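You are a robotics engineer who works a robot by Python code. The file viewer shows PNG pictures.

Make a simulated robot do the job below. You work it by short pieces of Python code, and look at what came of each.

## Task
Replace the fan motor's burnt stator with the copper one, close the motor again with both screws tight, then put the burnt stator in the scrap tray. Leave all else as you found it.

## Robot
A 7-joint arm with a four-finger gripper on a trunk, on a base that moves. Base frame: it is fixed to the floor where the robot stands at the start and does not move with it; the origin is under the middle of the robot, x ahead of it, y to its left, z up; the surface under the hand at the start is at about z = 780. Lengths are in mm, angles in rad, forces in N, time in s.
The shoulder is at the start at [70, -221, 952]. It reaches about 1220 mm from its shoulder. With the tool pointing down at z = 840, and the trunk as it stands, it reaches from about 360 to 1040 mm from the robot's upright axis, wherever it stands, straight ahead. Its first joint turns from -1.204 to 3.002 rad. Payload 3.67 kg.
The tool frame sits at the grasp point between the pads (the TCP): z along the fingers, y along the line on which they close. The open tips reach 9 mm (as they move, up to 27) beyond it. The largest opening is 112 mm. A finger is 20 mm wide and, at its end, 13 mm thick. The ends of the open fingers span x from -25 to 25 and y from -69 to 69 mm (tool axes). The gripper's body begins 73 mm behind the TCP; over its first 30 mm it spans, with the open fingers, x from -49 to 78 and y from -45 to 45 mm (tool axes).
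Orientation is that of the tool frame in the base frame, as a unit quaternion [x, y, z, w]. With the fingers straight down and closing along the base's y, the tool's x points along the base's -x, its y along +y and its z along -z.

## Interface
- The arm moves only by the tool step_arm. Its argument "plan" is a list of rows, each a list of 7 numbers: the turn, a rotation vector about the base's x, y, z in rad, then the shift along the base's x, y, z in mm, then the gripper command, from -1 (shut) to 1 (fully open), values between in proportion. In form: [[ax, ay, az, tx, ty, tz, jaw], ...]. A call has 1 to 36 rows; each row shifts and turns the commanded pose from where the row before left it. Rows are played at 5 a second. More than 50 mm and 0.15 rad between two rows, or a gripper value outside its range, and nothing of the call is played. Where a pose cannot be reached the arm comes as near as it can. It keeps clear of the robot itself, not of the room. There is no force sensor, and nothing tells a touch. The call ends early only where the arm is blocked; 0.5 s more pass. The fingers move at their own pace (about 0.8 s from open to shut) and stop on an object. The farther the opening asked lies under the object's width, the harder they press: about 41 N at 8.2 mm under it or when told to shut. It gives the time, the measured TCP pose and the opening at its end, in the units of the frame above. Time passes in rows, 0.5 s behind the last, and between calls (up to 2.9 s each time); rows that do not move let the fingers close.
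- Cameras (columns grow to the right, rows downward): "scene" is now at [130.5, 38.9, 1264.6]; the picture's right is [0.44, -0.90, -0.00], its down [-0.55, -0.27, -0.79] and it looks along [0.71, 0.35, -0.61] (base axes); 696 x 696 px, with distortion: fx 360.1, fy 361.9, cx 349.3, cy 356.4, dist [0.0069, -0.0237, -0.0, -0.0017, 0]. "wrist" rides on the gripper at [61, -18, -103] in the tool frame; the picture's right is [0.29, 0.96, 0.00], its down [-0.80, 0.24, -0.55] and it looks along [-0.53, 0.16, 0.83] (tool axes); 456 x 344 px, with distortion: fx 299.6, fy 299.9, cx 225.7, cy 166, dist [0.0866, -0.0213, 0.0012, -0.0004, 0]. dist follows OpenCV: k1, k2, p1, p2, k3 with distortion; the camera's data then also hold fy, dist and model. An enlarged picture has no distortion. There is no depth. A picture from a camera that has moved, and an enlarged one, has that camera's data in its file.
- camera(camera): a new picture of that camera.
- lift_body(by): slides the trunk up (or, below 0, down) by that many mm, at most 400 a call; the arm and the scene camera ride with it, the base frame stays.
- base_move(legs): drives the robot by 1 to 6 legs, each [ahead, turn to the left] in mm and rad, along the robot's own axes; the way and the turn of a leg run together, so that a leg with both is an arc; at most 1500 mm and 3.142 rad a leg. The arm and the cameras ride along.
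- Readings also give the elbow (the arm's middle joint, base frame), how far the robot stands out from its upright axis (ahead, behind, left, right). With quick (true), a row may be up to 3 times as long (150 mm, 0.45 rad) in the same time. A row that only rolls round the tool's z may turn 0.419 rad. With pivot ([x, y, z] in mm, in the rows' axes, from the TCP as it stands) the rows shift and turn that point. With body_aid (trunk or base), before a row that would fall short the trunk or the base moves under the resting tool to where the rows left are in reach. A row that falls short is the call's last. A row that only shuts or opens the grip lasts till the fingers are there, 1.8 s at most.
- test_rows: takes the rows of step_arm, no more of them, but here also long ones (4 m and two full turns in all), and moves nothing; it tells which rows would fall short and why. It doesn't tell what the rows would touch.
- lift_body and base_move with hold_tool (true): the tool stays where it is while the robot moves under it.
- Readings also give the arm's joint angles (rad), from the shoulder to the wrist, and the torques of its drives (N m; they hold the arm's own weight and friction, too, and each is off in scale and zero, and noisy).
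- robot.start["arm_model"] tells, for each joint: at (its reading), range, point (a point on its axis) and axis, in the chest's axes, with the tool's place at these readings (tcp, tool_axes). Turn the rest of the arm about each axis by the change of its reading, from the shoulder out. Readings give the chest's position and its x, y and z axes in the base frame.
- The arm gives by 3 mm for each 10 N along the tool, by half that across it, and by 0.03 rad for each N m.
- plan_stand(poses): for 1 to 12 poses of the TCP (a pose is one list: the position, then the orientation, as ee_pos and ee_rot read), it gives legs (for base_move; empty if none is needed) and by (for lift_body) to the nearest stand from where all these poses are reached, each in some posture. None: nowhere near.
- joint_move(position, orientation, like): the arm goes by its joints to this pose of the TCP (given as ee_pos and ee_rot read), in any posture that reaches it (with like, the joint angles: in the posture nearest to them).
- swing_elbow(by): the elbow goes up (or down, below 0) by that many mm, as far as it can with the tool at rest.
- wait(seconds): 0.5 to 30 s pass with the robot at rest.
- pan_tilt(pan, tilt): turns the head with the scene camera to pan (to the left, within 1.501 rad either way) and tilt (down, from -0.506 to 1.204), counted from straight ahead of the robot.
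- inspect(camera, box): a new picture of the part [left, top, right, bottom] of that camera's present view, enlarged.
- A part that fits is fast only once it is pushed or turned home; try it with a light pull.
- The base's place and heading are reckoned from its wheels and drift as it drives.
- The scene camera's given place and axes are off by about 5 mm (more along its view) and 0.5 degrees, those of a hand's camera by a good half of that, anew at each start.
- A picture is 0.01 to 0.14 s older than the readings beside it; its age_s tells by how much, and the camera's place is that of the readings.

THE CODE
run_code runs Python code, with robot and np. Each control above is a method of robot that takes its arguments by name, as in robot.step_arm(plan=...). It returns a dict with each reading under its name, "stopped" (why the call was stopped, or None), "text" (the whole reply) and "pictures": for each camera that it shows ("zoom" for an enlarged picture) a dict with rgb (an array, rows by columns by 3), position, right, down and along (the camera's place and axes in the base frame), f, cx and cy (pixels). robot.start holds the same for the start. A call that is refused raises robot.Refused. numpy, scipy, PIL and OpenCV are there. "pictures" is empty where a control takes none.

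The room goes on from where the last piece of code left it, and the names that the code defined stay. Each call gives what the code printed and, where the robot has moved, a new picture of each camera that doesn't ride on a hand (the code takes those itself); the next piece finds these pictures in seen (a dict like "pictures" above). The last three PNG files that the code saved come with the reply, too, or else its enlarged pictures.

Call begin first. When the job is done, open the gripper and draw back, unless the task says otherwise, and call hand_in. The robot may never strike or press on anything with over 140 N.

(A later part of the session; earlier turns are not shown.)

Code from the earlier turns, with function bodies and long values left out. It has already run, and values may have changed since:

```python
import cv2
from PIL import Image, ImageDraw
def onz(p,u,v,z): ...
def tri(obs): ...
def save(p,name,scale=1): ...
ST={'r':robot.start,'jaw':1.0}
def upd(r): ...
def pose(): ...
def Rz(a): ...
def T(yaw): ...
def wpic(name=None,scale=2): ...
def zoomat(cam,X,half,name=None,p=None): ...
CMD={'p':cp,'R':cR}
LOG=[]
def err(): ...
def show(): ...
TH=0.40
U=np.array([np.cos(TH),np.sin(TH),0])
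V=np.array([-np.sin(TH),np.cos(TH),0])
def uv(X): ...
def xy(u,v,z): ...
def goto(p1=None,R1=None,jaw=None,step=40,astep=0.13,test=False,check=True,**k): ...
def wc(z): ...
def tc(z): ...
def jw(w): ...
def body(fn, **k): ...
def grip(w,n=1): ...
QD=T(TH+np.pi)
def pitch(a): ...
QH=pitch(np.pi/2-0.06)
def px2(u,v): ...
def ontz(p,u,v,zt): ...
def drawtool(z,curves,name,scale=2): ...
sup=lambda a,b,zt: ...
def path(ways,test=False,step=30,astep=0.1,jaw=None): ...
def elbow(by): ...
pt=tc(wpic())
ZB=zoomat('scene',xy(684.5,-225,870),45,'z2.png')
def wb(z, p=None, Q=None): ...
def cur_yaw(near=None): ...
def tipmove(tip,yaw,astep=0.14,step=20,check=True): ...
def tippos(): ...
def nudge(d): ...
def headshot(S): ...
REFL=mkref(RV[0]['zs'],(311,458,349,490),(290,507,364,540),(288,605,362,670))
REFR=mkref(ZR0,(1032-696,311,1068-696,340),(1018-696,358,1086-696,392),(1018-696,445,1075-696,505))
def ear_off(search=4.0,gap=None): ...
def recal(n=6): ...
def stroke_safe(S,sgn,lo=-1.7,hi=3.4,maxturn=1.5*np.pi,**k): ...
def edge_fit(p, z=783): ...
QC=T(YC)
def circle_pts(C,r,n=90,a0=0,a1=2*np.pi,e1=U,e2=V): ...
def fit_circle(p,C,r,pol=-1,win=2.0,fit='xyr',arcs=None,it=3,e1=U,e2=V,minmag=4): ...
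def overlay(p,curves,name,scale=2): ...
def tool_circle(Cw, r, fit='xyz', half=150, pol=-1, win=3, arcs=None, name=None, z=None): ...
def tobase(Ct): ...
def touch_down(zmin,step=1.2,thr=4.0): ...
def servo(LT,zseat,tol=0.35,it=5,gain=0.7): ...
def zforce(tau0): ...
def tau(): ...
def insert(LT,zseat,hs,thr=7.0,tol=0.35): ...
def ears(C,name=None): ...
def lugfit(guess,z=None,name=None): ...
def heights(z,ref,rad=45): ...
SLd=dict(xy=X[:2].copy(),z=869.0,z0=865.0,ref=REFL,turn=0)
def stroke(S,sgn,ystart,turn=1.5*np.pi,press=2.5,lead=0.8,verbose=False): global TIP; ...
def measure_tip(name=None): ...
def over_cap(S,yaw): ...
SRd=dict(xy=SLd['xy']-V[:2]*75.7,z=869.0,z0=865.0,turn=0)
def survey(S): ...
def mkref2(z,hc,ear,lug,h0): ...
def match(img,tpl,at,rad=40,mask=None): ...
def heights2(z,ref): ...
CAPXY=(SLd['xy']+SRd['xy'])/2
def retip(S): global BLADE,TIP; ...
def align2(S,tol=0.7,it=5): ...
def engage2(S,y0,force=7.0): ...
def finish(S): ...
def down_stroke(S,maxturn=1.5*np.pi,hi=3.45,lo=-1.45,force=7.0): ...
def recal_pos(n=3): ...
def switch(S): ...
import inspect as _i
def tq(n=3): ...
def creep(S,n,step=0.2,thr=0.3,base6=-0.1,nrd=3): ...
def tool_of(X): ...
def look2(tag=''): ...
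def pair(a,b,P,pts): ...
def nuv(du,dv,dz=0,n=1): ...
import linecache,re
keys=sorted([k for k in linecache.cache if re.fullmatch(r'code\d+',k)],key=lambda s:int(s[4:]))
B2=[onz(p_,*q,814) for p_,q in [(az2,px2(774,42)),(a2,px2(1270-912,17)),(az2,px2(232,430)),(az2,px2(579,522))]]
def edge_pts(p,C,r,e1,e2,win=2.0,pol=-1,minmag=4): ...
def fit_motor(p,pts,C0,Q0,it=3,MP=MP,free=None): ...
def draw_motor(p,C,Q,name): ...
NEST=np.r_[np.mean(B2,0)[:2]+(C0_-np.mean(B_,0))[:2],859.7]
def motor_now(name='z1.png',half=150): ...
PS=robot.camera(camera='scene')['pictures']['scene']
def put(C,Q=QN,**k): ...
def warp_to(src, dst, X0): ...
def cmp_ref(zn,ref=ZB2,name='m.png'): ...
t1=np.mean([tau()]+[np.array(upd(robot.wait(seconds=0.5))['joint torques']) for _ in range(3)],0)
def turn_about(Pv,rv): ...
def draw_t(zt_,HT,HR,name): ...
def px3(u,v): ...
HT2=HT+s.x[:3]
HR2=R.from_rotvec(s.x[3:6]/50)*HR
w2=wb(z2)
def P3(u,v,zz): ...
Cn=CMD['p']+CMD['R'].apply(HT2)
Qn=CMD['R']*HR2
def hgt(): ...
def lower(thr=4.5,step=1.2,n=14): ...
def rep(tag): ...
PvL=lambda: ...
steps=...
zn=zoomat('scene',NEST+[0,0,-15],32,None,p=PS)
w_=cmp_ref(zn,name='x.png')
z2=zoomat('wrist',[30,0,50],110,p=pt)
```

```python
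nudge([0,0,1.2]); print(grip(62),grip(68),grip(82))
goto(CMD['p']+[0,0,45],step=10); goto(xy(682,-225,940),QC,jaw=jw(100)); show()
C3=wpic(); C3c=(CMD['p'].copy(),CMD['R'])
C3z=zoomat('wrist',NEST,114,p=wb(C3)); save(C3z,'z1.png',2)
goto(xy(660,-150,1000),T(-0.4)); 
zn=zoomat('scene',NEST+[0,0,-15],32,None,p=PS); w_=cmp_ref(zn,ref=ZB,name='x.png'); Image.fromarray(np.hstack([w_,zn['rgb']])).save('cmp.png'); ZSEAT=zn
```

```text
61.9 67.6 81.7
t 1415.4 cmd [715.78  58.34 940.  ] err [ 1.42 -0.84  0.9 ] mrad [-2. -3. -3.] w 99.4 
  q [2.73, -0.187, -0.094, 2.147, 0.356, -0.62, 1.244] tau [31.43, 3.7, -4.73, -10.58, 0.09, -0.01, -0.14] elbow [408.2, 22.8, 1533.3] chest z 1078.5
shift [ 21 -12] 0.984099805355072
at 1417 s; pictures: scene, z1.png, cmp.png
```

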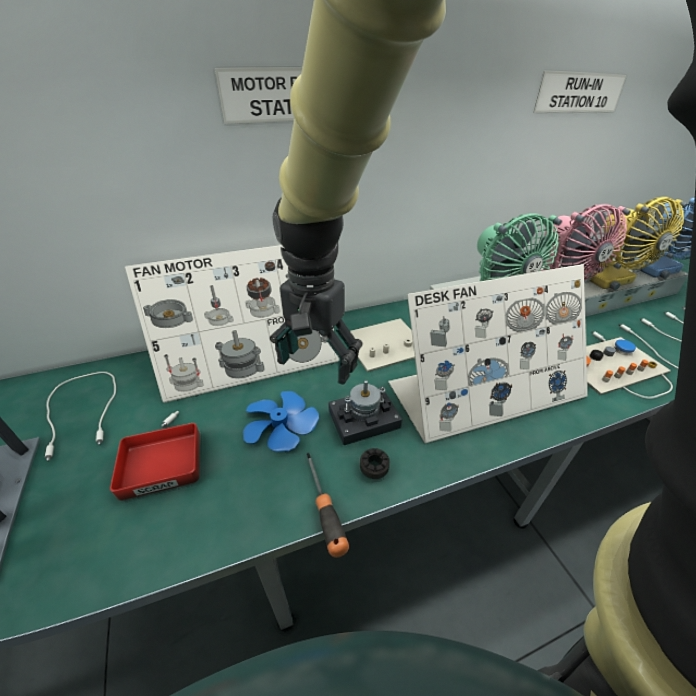

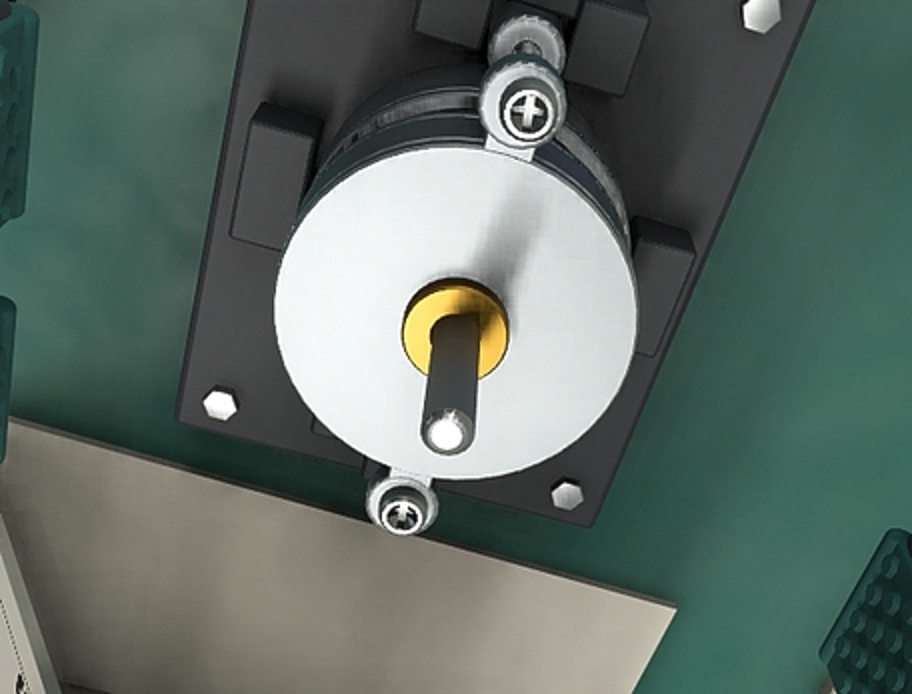

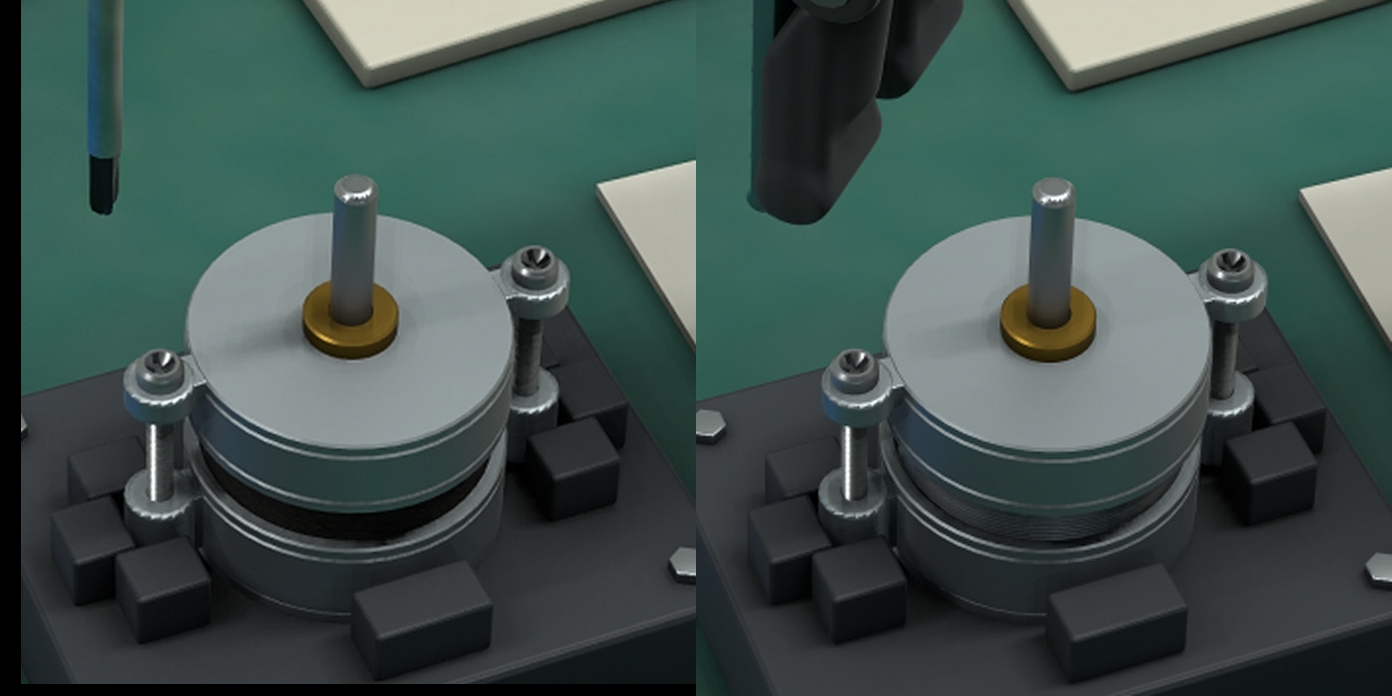

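```python
print(REFL['h0'],REFR['h0'],[k for k in REFL],[k for k in SLd['ref']],SLd['ref']['h0'],SRd['ref']['h0'])
zl=headshot(SLd); zr=headshot(SRd)
print(heights(zl,REFL),heights(zr,REFR))
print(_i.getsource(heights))
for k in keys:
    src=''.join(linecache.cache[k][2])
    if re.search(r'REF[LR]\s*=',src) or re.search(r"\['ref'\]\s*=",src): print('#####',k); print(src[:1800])
```

```text
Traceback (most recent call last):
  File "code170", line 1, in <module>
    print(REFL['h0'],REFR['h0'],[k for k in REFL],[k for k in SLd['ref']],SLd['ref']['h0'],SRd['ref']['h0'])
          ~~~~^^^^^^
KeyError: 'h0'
at 1417 s; pictures: none, as the robot has not moved
```

```python
print([k for k in REFL],[k for k in SLd['ref']],SLd['ref']['h0'],SRd['ref']['h0'])
zl=headshot(SLd); zr=headshot(SRd)
print(heights(zl,REFL),heights(zr,REFR))
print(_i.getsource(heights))
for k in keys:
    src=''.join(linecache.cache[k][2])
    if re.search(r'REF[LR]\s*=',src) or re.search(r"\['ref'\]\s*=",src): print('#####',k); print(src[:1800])
```

```text
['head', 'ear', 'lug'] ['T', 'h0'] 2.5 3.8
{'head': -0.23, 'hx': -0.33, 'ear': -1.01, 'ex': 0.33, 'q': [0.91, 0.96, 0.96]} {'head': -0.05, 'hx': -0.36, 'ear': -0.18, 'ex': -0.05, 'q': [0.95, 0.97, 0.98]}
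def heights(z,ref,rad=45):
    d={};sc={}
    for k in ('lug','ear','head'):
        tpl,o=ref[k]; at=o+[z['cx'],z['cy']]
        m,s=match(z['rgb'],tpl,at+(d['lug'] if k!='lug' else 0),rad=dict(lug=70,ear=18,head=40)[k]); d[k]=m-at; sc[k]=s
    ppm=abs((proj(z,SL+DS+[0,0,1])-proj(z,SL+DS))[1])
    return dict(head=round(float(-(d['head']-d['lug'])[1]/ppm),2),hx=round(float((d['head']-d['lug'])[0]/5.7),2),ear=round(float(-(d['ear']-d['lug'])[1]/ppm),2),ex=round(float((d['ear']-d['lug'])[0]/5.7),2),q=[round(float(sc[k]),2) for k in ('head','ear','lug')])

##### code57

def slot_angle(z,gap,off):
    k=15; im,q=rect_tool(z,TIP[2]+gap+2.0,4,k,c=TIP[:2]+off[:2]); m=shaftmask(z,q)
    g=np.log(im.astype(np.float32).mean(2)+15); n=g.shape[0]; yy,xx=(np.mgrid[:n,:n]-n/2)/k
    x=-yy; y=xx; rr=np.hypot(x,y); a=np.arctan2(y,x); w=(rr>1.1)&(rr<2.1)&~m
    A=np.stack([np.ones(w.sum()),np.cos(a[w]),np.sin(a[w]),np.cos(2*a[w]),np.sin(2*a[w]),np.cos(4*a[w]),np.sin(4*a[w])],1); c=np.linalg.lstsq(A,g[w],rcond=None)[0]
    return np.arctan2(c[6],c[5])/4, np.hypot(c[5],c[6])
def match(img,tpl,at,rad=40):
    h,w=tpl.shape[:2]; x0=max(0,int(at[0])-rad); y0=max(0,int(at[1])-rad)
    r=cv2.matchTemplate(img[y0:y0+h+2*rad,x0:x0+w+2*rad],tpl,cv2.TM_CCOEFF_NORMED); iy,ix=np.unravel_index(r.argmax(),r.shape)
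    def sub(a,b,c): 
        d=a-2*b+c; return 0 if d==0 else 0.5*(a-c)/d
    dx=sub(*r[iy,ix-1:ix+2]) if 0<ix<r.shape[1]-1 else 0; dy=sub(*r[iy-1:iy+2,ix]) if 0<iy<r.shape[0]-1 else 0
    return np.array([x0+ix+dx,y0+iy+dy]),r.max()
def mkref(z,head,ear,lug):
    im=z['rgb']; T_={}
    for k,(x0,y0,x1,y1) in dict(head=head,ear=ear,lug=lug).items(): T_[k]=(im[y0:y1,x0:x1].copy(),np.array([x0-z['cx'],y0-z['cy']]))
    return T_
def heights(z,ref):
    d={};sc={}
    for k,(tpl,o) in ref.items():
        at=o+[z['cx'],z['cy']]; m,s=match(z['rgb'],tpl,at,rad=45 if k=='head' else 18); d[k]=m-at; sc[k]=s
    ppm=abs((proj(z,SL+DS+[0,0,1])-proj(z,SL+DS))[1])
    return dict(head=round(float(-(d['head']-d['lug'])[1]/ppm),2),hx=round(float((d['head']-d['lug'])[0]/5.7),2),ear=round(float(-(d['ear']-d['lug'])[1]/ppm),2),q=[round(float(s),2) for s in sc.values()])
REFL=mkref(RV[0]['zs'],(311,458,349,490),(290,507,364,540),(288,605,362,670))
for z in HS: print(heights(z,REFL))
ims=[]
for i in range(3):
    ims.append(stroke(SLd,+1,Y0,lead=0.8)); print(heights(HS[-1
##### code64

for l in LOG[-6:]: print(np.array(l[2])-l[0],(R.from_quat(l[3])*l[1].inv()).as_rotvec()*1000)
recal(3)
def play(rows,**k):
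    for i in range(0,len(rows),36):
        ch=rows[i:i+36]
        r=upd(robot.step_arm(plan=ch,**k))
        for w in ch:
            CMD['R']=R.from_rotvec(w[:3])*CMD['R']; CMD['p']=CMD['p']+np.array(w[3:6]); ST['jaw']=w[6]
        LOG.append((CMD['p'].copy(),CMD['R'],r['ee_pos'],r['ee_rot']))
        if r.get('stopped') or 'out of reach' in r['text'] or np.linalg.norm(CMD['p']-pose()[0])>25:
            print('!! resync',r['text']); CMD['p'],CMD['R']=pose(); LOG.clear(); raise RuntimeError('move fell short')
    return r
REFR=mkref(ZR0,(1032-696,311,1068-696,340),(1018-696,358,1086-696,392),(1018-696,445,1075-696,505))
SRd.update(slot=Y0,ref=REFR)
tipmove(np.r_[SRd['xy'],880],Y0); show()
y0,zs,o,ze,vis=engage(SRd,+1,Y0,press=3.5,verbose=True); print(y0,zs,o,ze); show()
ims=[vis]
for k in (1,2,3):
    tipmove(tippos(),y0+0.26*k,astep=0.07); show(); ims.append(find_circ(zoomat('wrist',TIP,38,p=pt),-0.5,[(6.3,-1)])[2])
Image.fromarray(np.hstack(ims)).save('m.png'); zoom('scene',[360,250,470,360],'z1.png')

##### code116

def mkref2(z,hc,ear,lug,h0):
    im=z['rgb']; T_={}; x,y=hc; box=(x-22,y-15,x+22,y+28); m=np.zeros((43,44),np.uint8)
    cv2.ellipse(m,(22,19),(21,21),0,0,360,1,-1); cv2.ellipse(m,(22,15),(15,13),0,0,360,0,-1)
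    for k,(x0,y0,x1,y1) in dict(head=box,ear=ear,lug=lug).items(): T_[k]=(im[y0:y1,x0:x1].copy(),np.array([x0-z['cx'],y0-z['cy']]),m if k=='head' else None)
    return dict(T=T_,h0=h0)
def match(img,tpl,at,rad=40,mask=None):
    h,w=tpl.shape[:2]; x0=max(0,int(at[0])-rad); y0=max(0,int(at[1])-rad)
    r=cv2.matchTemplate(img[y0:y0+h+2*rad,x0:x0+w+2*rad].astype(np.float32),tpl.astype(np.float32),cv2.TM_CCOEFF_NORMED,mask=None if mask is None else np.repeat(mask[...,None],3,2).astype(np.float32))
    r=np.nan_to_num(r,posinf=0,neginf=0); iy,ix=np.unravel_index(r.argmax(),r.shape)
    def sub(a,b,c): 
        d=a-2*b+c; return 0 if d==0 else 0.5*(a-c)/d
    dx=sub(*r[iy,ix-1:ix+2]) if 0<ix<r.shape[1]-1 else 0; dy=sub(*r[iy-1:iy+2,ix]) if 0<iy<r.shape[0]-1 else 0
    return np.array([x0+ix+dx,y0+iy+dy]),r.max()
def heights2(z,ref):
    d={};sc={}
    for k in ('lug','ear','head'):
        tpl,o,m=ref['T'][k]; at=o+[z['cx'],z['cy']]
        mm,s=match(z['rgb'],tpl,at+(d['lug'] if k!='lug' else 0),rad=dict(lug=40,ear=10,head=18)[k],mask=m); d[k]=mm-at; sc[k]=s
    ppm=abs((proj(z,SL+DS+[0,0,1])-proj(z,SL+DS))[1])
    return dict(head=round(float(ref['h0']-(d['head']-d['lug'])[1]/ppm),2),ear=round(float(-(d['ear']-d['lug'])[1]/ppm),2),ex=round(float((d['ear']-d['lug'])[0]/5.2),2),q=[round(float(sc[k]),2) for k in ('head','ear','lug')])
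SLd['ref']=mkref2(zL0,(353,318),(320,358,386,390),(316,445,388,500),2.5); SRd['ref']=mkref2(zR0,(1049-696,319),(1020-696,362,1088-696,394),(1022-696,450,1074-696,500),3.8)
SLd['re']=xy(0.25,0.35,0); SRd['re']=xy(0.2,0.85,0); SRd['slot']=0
at 1417 s; pictures: 2281_zoom.png, 2282_zoom.png
```

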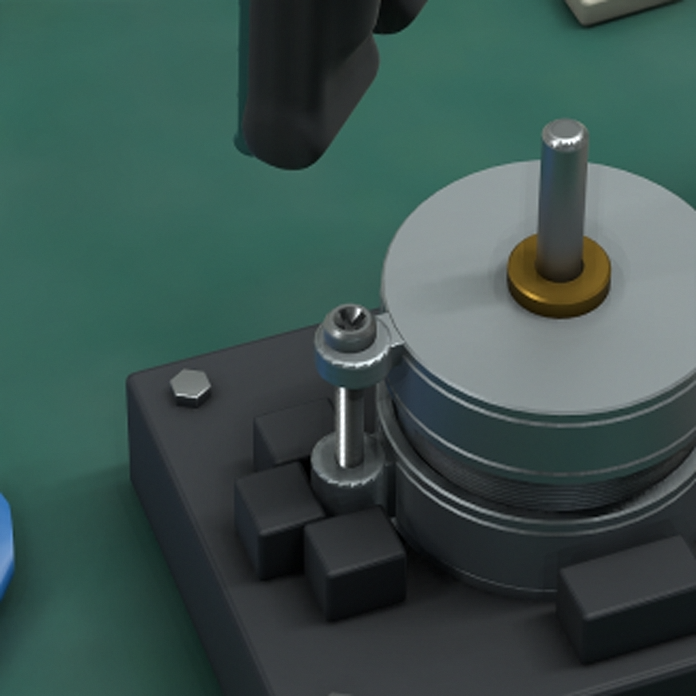

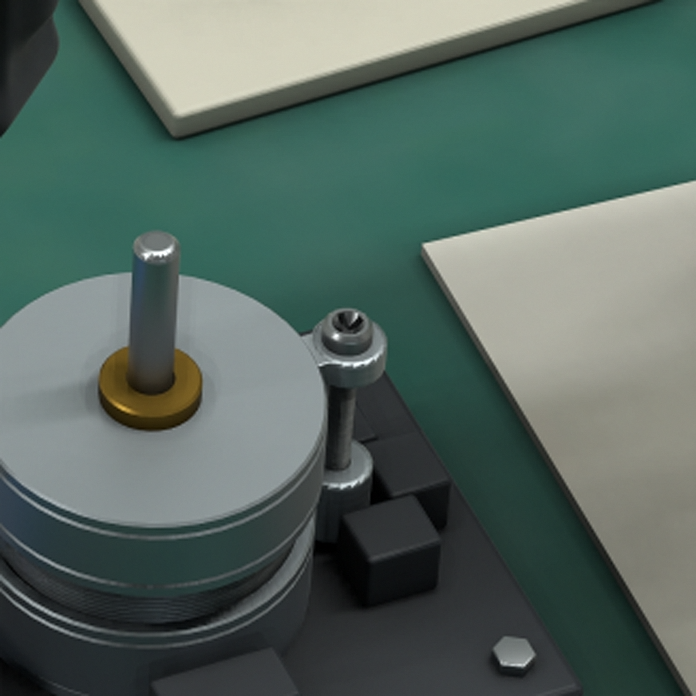

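```python
goto(xy(620,-80,1030),T(1.0),jaw=jw(56)); goto(xy(620,-80,1030),T(2.4),jaw=jw(56)); show()
upd(robot.pan_tilt(pan=0.0,tilt=0.656))
r=body(robot.base_move,legs=[[-310,0]]); LOG.clear()
goto(xy(400,-60,1030),T(3.0)); goto(xy(470,-50,1030),QD); goto(xy(500,-20,1030),pitch(0.45)); show()
recal(3)
path([(xy(510,-10,980),pitch(0.9)),(xy(510,-40,910),pitch(1.3)),(xy(460,-110,875),pitch(1.45))]); show()
H1=wpic(); 
goto(xy(440,-110,845),QH); show(); H2=wpic(); 
Image.fromarray(np.hstack([H1['rgb'],H2['rgb']])).resize((1824,688),Image.BICUBIC).save('w.png'); print(edge_fit(wc(H2)).T)
```

```text
t 1422.5 cmd [ 602.21  167.75 1030.  ] err [ 0.39 -0.15  0.6 ] mrad [3. 3. 1.] w 56.5 
  q [2.663, 0.435, 0.721, 2.189, -0.775, -0.991, -0.958] tau [29.85, -5.07, 10.66, -10.86, -0.03, 0.04, -0.05] elbow [523.6, -244.3, 1489.9] chest z 1078.0
[-214.8, -81.1, 0.369] [-210.5, -82.9, 1078.8]
t 1430.6 cmd [ 468.32  176.29 1030.  ] err [ 0.68 -0.79 -0.8 ] mrad [ 3. -2.  3.] w 56.5 
  q [2.436, 0.365, 0.843, 1.963, -1.372, -0.906, -1.784] tau [39.44, -2.16, 13.25, -10.65, -0.56, 0.38, -0.09] elbow [308.5, -285.7, 1442.8] chest z 1078.1
recal [-0.36  0.21  0.2 ] [ 1.07  2.89 -2.09] sd [2.46 0.97 0.45] 3
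t 1434.2 cmd [466.52  77.82 875.  ] err [-0.42 -0.12 -0.4 ] mrad [ 4.  3. -1.] w 56.5 
  q [2.3, -0.29, 0.155, 2.356, -2.859, -1.517, 0.101] tau [35.94, 6.54, -2.36, -1.24, 0.23, -1.69, -0.08] elbow [247.1, 25.0, 1382.8] chest z 1077.4
t 1435.4 cmd [448.1   70.03 845.  ] err [ 2.1   0.77 -1.6 ] mrad [ 0.  1. -1.] w 56.5 
  q [2.185, -0.278, 0.159, 2.351, -2.85, -1.686, 0.082] tau [37.32, 5.63, -1.74, 0.77, 0.09, -1.73, -0.09] elbow [277.7, 29.2, 1336.3] chest z 1079.0
[[-170.   -155.   -140.   -125.   -110.    -95.    -80.    -65.    -50.    -35.    -20.  ]
 [ 487.75  483.25  483.25  483.25  473.25  473.75  484.5   489.75  455.    508.    485.25]
 [  57.    202.    217.    175.    183.    120.    172.     68.     94.     88.    168.  ]]
at 1435 s; pictures: scene, w.png
```

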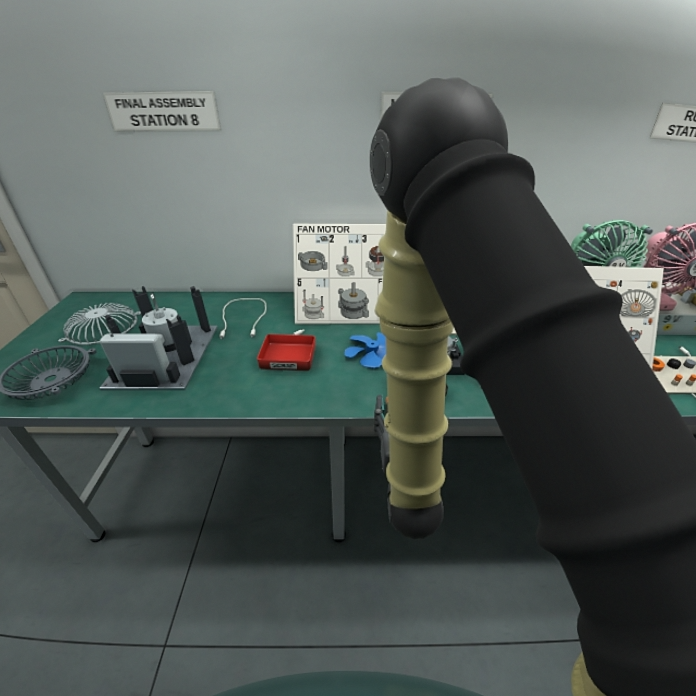

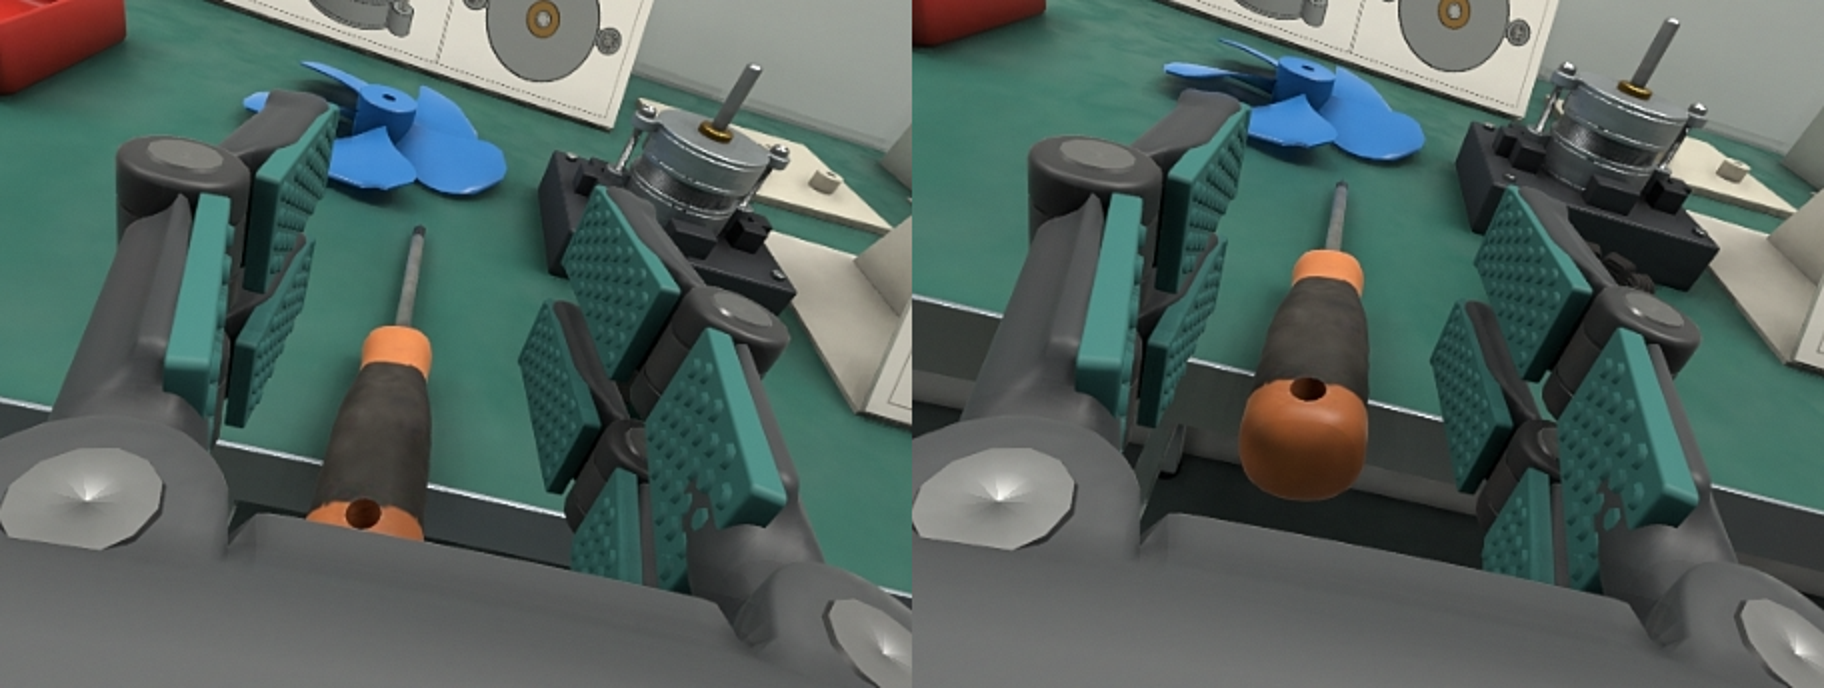

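```python
recal(2)
a,b=wc(H1),wc(H2)
hs=[uv(onz(a,*px2(363,513),813)),uv(onz(b,*px2(395,388),813))]; ts=[uv(onz(a,*px2(419,229),787.8)),uv(onz(b,*px2(429,184),787.8))]
bt=uv(onz(b,*px2(392,437),798))
print(hs,ts,bt,uv(tri([(a,*px2(363,513)),(b,*px2(395,388))])[0]))
h=np.mean(hs,0); t=np.mean(ts,0); vb=0.5*(h[1]-2.0+bt[1]); ang=np.arctan2(t[1]-vb,t[0]-h[0]); print(vb,ang)
QG=Rz(ang)*pitch(np.pi/2-0.064)
goto(xy(447,vb,825),QG,jaw=jw(50),step=15); goto(xy(448,vb,802),step=10); goto(xy(451.5,vb,797.5),step=4); show()
z=zoomat('wrist',[0,0,50],110,p=pt); drawtool(tc(z),[sup(15.5,16.5,-2),sup(15.5,16.5,37),[[0,0,-14]],[[0,0,187]]],'z1.png'); print(edge_fit(wc(wpic())).T, uv(pose()[0]))
```

```text
recal [ 0.84  0.33 -1.  ] [-0.76 -0.76  2.63] sd [0.55 0.31 1.87] 2
[array([ 452.52, -108.6 ,  813.  ]), array([ 450.87, -107.48,  813.  ])] [array([ 636.84, -115.29,  787.8 ]), array([ 635.13, -114.03,  787.8 ])] [ 449.02 -110.41  798.  ] [ 454.89 -108.46  809.32]
-110.22667540144808 -0.02405592976243886
t 1438.7 cmd [458.78  74.3  797.5 ] err [-0.38 -0.8   2.8 ] mrad [ 4. -4. -0.] w 50.3 
  q [2.082, -0.286, 0.141, 2.278, -2.826, -1.714, 0.084] tau [38.96, 4.44, -1.32, 0.97, 0.25, -1.64, -0.08] elbow [301.4, 44.9, 1293.8] chest z 1077.0
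[[-230.   -215.   -200.   -185.   -170.   -155.   -140.   -125.   -110.    -95.    -80.    -65.    -50.    -35.  ]
 [ 480.    480.25  504.25  455.    509.25  455.    504.25  488.    496.75  481.5   494.25  458.    506.5   482.  ]
 [ 207.    217.    108.     62.     56.     55.     62.    243.    234.    135.     71.     82.    113.    166.  ]] [ 450.84 -110.81  800.3 ]
at 1439 s; pictures: scene, z1.png
```

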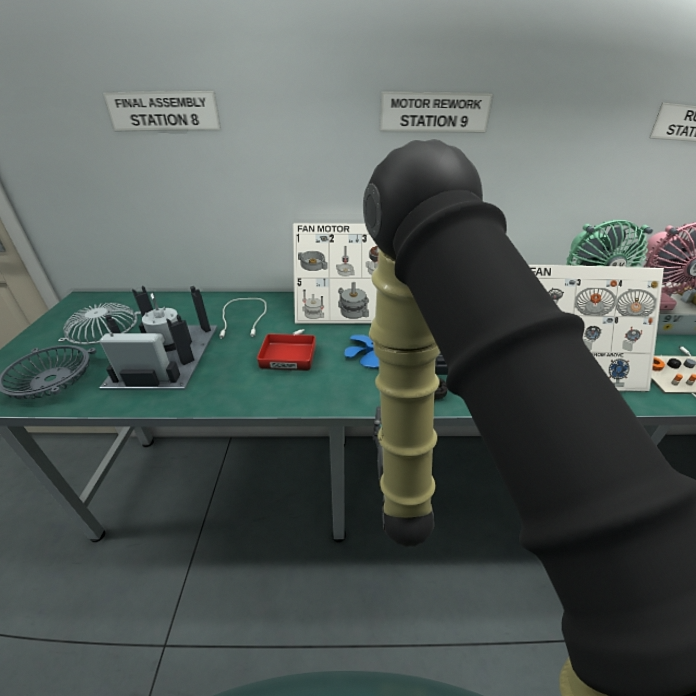

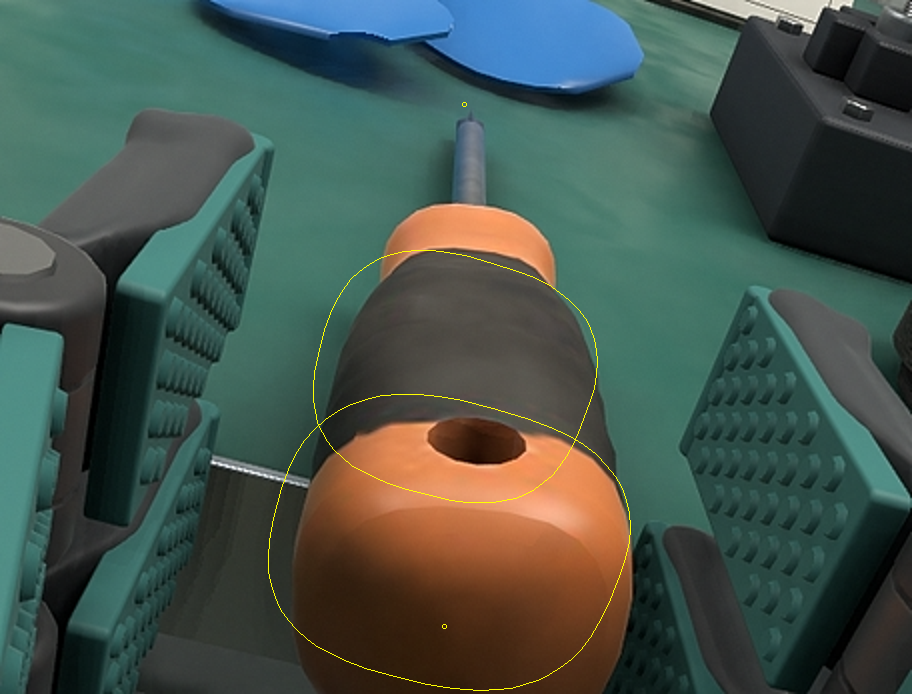

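```python
zt=tc(z)
hN=ontz(zt,*px2(477,441),-3); hR=ontz(zt,*px2(460,411),-3); tN=ontz(zt,*px2(470,127),187); print(hN,hR,tN)
d=(hN-hR); d[2]=0; d[1]*=0.7
nudge(CMD['R'].apply(d)); show()
z=zoomat('wrist',[0,0,50],110,p=pt); drawtool(tc(z),[sup(15.5,16.5,-2),sup(15.5,16.5,37),[[0,0,-14]],[[0,0,187]]],'z1.png'); print(uv(pose()[0]))
```

```text
[12.54 -0.88 -3.  ] [14.89 -3.13 -3.  ] [ -4.27   2.46 187.  ]
t 1439.4 cmd [459.22  72.78 795.16] err [-2.02 -0.48  1.34] mrad [ 3. -3.  1.] w 50.3 
  q [2.075, -0.286, 0.136, 2.276, -2.829, -1.719, 0.086] tau [39.3, 5.2, -1.59, 1.83, 0.21, -1.67, -0.05] elbow [302.9, 42.8, 1285.6] chest z 1077.0
[ 449.26 -111.45  796.5 ]
at 1439 s; pictures: scene, z1.png
```

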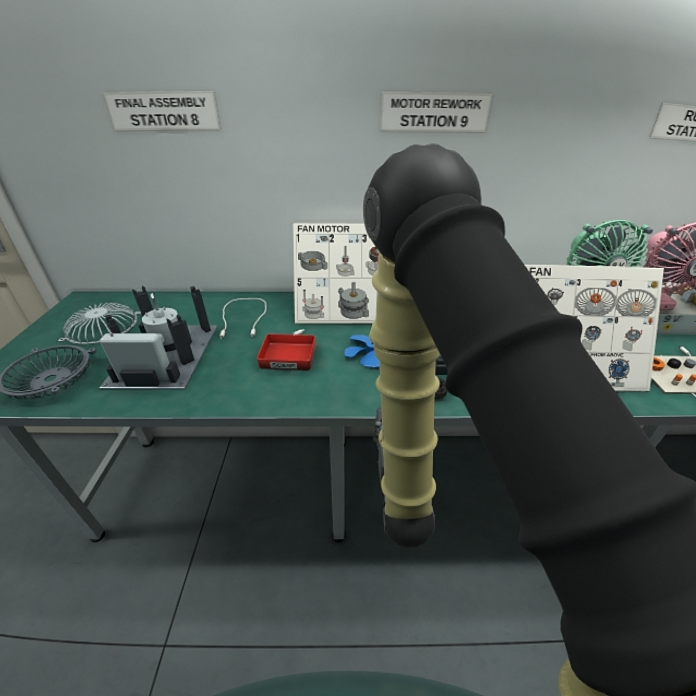

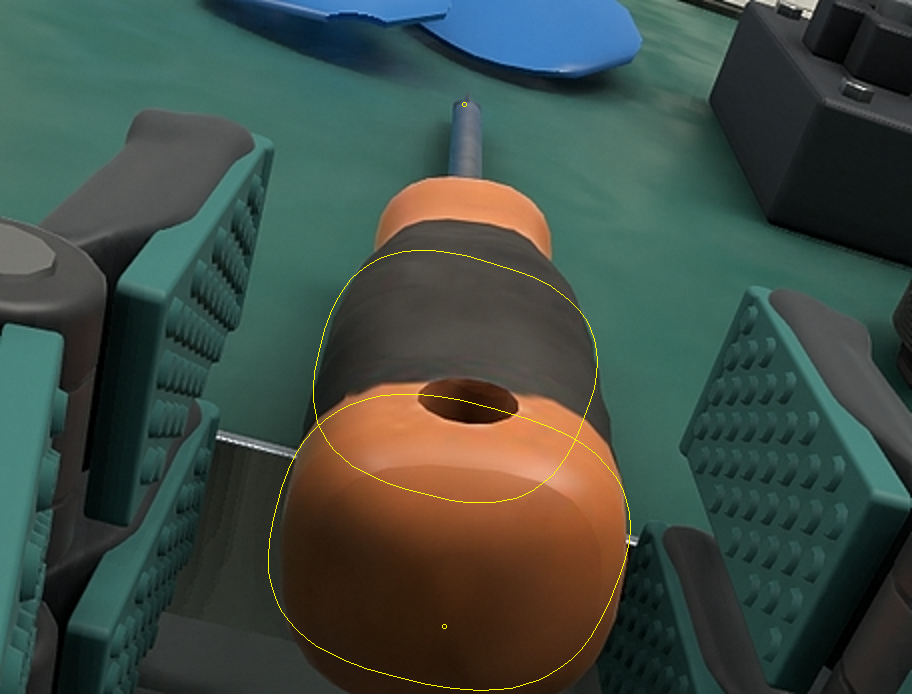

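```python
nudge(U*1.2)
print(grip(40),grip(30),grip(0)); show(); GRASP4=(CMD['p'].copy(),CMD['R'])
goto(CMD['p']+[0,0,15],step=5); show()
z=zoomat('wrist',[0,0,50],110,p=pt); drawtool(tc(z),[sup(15.5,16.5,-2),sup(15.5,16.5,37),[[0,0,-14]],[[0,0,187]]],'z1.png')
assert ST['r']['gripper_width']>28
path([(xy(470,-110,870),pitch(1.45)),(xy(510,-40,910),pitch(1.3)),(xy(510,-10,980),pitch(0.9))]); show()
elbow(-60)
path([(xy(500,-20,1060),pitch(0.45)),(xy(470,-50,1090),QD)]); show()
goto(xy(320,-80,1110),T(TH+1.2)); show()
z=zoomat('wrist',[0,0,50],110,p=pt); drawtool(tc(z),[sup(15.5,16.5,-2),sup(15.5,16.5,37),[[0,0,-14]],[[0,0,187]]],'z2.png')
```

```text
40.6 31.9 31.9
t 1442.0 cmd [460.33  73.24 795.16] err [ 0.07  1.26 -0.66] mrad [ 4. -1.  2.] w 31.9 
  q [2.072, -0.286, 0.134, 2.272, -2.829, -1.716, 0.087] tau [38.5, 5.33, -2.22, 1.83, 0.26, -1.6, -0.05] elbow [302.9, 42.2, 1287.4] chest z 1077.0
t 1443.1 cmd [460.33  73.24 810.16] err [-2.73 -0.44  0.94] mrad [4. 0. 3.] w 31.9 
  q [2.112, -0.279, 0.145, 2.297, -2.831, -1.702, 0.082] tau [39.44, 4.15, -1.6, 1.11, 0.06, -2.02, 0.04] elbow [295.6, 38.4, 1303.2] chest z 1076.5
t 1445.7 cmd [473.64 189.39 980.  ] err [-1.74  2.11  0.9 ] mrad [-1.  1. -0.] w 31.9 
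  q [2.669, -0.134, 0.417, 2.149, -2.334, -0.513, -0.541] tau [33.32, 8.87, 1.67, -10.96, -0.35, -1.27, -0.05] elbow [152.8, -90.1, 1518.7] chest z 1078.1
t 1447.4 cmd [473.64 189.39 980.  ] err [0.46 2.01 1.8 ] mrad [ 1. -3. -2.] w 31.9 
  q [2.471, 0.194, 0.667, 2.149, -2.196, -0.836, -0.958] tau [37.25, 2.02, 8.46, -9.51, -0.89, -0.88, -0.07] elbow [282.3, -211.4, 1461.9] chest z 1078.9
t 1449.9 cmd [ 452.37  136.97 1090.  ] err [-2.37 -0.07  0.8 ] mrad [8. 2. 3.] w 31.9 
  q [2.45, 0.394, 0.869, 1.766, -0.794, -1.239, -2.231] tau [39.86, -3.02, 13.33, -12.05, -0.06, 0.03, 0.0] elbow [305.3, -301.1, 1439.4] chest z 1079.3
t 1453.4 cmd [ 325.89   50.93 1110.  ] err [-1.49 -0.23 -0.5 ] mrad [-1.  1.  2.] w 31.9 
  q [2.939, 0.194, 0.475, 2.103, -0.321, -0.967, -0.602] tau [23.84, -0.15, 5.07, -14.59, -0.01, 0.08, -0.1] elbow [89.9, -293.2, 1576.1] chest z 1078.8
at 1453 s; pictures: scene, z1.png, z2.png
```

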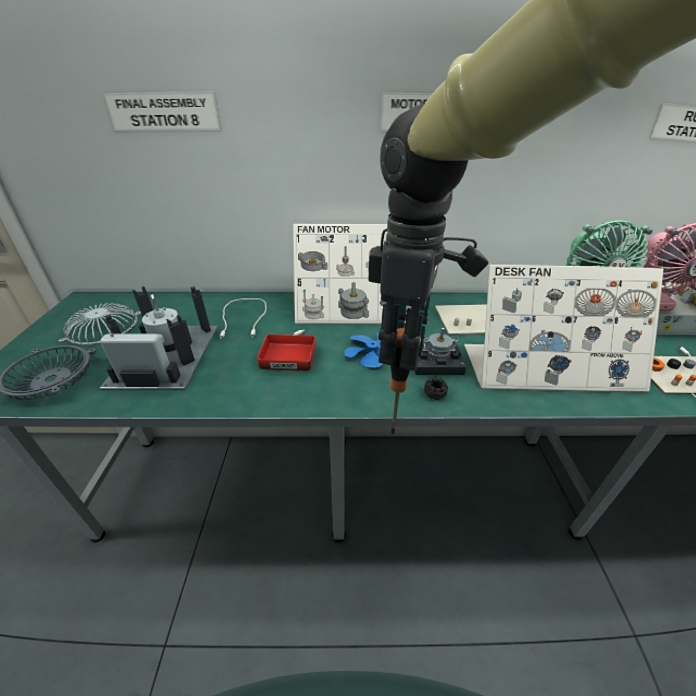

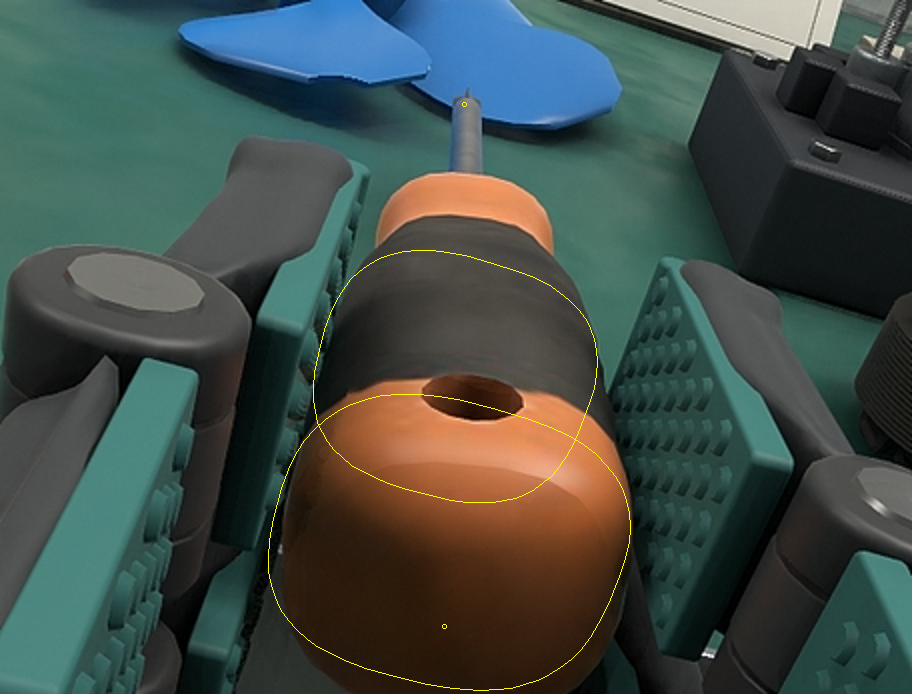

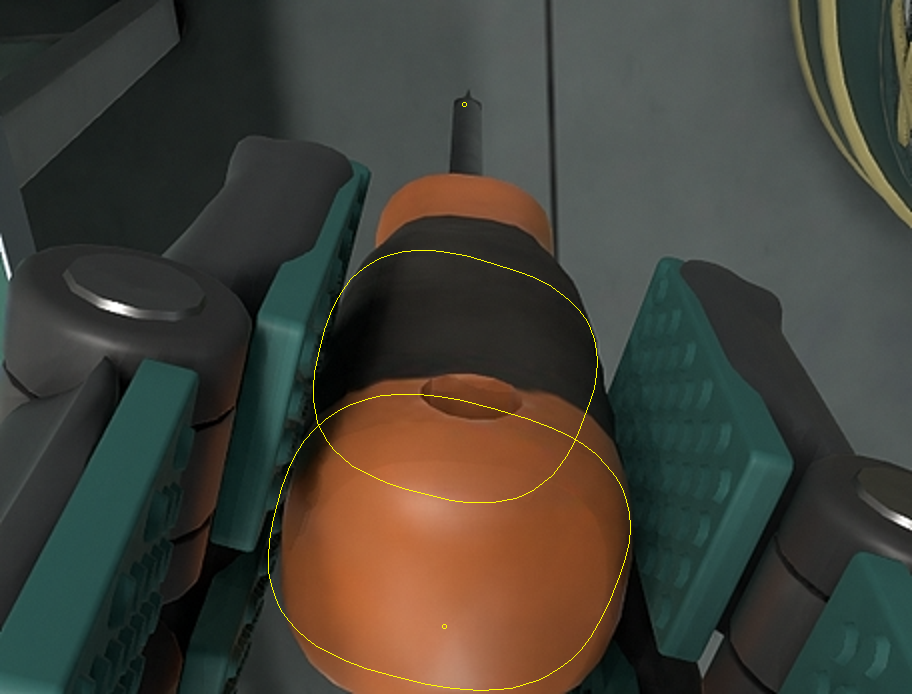

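```python
u0=uv(ST['r']['chest position'])[0]
r=body(robot.base_move,legs=[[float(81-u0),0]]); LOG.clear()
body(robot.lift_body,by=100,hold_tool=True); LOG.clear()
upd(robot.pan_tilt(pan=-0.35,tilt=0.78)); show()
TIP=np.array([0.8,0.2,187.5]); ST['yaw']=1.6
for y,pp in [(1.2,xy(660,-170,925)),(0.8,xy(683,-213,920)),(0.0,xy(683,-213,910)),(0.4,xy(683,-213,905))]: tipmove(pp,y); show()
recal(4)
tipmove(xy(683,-213,895),0.4)
PS=robot.camera(camera='scene')['pictures']['scene']
o,s,vis,zw=ear_off(11); print(o,s); X=tippos()+CMD['R'].apply(o); print(uv(X))
drawtool(tc(zw),[[TIP+[0,0,-4]]],'z1.png'); Image.fromarray(vis).save('a.png'); zoomat('scene',xy(675,-235,870),35,'z2.png',p=PS);
```

```text
[73.0, 28.6, 0.378] [74.2, 28.1, 1078.3]
[73.6, 26.3, 0.375] [73.9, 28.1, 1178.4]
t 1458.9 cmd [ 610.2  164.9 1108.7] err [ 0.1 -0.1  0.5] mrad [0. 0. 0.] w 31.9 
  q [2.826, 0.133, 0.433, 2.19, -0.367, -0.749, -0.567] tau [27.46, 1.6, 4.28, -12.25, 0.04, 0.04, -0.07] elbow [419.4, -129.9, 1662.9] chest z 1178.4
t 1460.9 cmd [ 674.06  100.38 1112.5 ] err [-0.86  2.12  2.  ] mrad [ 1. -4.  1.] w 31.9 
  q [2.845, 0.14, 0.241, 2.152, -0.298, -0.744, -0.41] tau [28.37, -2.47, 3.28, -12.38, 0.05, 0.14, -0.03] elbow [416.0, -143.6, 1664.2] chest z 1178.4
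t 1462.2 cmd [ 711.97   69.75 1107.5 ] err [-0.67  2.55  1.6 ] mrad [-2. -7. -3.] w 31.9 
  q [2.829, 0.087, 0.115, 2.108, -0.183, -0.73, -0.202] tau [29.39, -2.07, 1.43, -12.57, -0.07, 0.09, -0.03] elbow [415.2, -118.1, 1662.1] chest z 1178.5
t 1463.8 cmd [ 711.96   69.8  1097.5 ] err [-0.96  2.2   1.4 ] mrad [ 1. -3. -4.] w 31.9 
  q [2.826, -0.096, -0.003, 2.115, 0.138, -0.707, 0.304] tau [29.38, 2.69, -2.63, -12.67, -0.06, 0.01, -0.09] elbow [386.3, -33.7, 1661.2] chest z 1178.4
t 1464.7 cmd [ 711.96   69.78 1092.5 ] err [-0.56  1.72  0.5 ] mrad [-2.  0.  1.] w 31.9 
  q [2.815, -0.003, 0.054, 2.119, -0.026, -0.693, 0.049] tau [31.0, -0.49, 0.8, -11.84, 0.09, -0.02, -0.01] elbow [407.1, -74.9, 1660.0] chest z 1178.6
recal [-0.76  2.15  1.37] [ 2.56 -1.81  1.23] sd [2.75 1.76 2.12] 4
[ 0.68 -5.12  0.  ] 137.88668823242188
[ 682.32 -218.12  895.  ]
at 1465 s; pictures: scene, z1.png, a.png, z2.png
```

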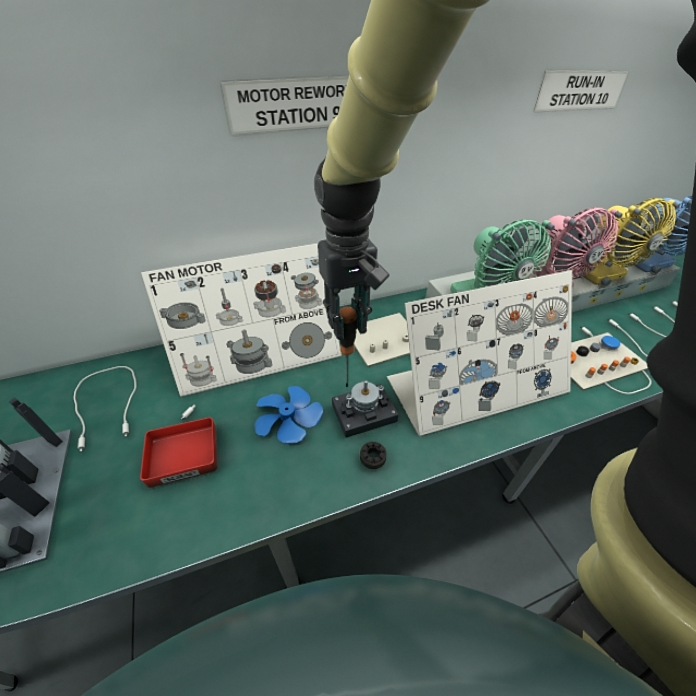

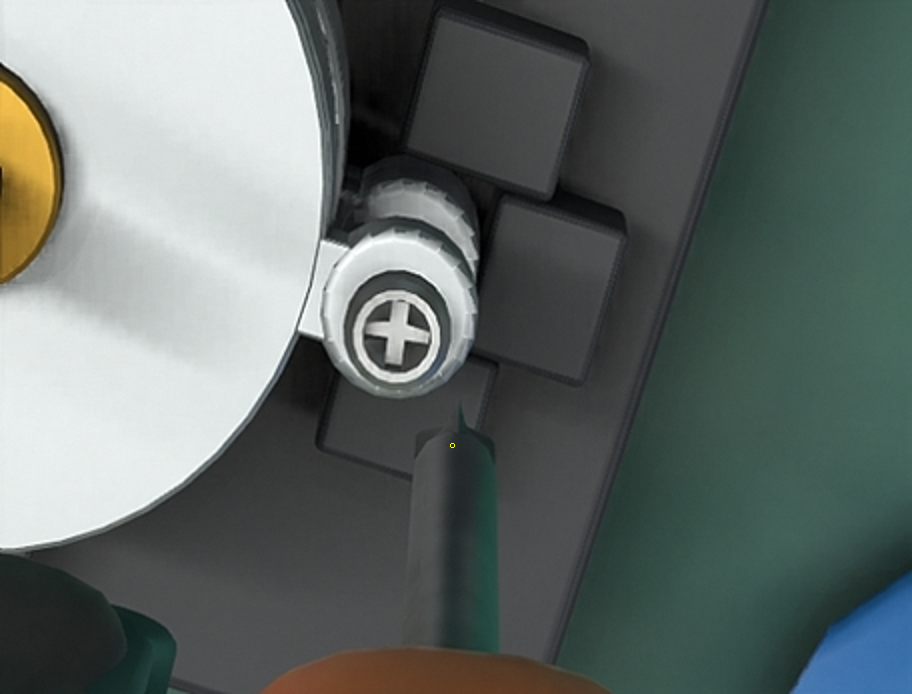

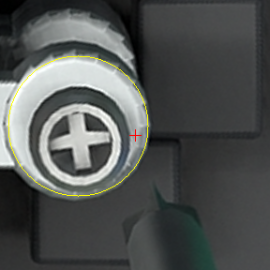

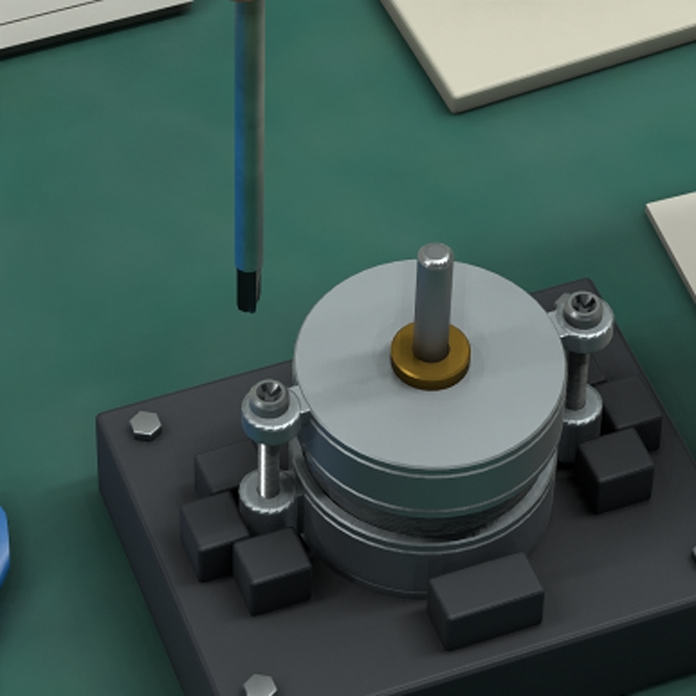

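```python
sh=X[:2]-SLd['xy']; SLd['xy']=SLd['xy']+sh; SRd['xy']=SRd['xy']+sh; CAPXY=CAPXY+sh
SLd['z']=864.7; SRd['z']=864.9
tipmove(np.r_[SLd['xy'],884],0.4)
vs=[]
for y in (0.4,2.0,3.0):
    tipmove(np.r_[tippos()[:2],882],cur_yaw()); tipmove(over_cap(SLd,y)+[0,0,3],y); tipmove(over_cap(SLd,y),y)
    c,ang,ok,vis,dbg=measure_tip(); print(y,c,ang,ok,dbg); vs.append(vis)
    if ok: TIP=np.r_[c+[0.25,0.1],187.5]; BLADE=ang+0.015
show()
svs=[]
for S in (SLd,SRd):
    switch(S); tipmove(np.r_[S['xy'],S['z']+13],cur_yaw(),step=5); o,s,vis,_=ear_off(6); d=CMD['R'].apply(o)*[1,1,0]; print('ear',uv(d),s,uv(err()[0]))
    sv=survey(S); print({k:v for k,v in sv.items() if k!='vis'},S['slot'],heights2(headshot(S),S['ref'])); svs.append((sv,d,err()[0])); vs.append(cv2.resize(sv['vis'],(360,360)))
Image.fromarray(np.hstack(vs)).save('a.png'); show()
```

```text
0.4 [1.12 0.26] 0.186347642065007 True (np.float64(6.133333333333334), np.float64(2.533333333333333))
2.0 [1.22 0.25] 0.186347642065007 True (np.float64(6.2), np.float64(2.6))
3.0 [1.18 0.25] 0.1740180817964954 True (np.float64(6.2), np.float64(2.6))
t 1476.0 cmd [ 724.03   46.88 1064.51] err [ 1.57 -1.68 -1.41] mrad [-1. -4. -5.] w 31.9 
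  q [2.637, 0.579, 0.428, 2.121, -0.904, -0.942, -1.815] tau [32.78, -13.05, 12.07, -9.18, 0.0, 0.12, -0.07] elbow [550.2, -314.1, 1549.9] chest z 1178.1
ear [-0.38  1.24  0.  ] 110.43148803710938 [ 1.35 -0.85  0.29]
{'off': array([-0.51, -1.23,  0.  ]), 'score': 222.05577087402344, 'yaw': np.float64(3.5068275484984412), 'amp': np.float64(0.548742504222805)} -1.2488262240323853 {'head': -0.5, 'ear': -1.12, 'ex': -0.06, 'q': [0.98, 0.98, 0.98]}
ear [0.55 1.66 0.  ] 106.4460678100586 [ 0.89 -2.38 -0.21]
{'off': array([-0.77, -2.29,  0.  ]), 'score': 180.17369079589844, 'yaw': np.float64(3.4315271226926876), 'amp': np.float64(0.6240817869065596)} -1.2683065694960636 {'head': -0.32, 'ear': -0.09, 'ex': -0.25, 'q': [0.96, 0.97, 0.98]}
t 1485.1 cmd [ 742.25   -6.15 1065.41] err [ 1.75 -1.85 -0.21] mrad [-3. -4.  4.] w 31.9 
  q [2.683, 0.674, 0.36, 2.121, -0.948, -0.988, -1.89] tau [31.48, -17.55, 12.24, -8.87, -0.03, 0.11, -0.06] elbow [535.6, -363.8, 1533.1] chest z 1178.8
at 1485 s; pictures: scene, a.png
```

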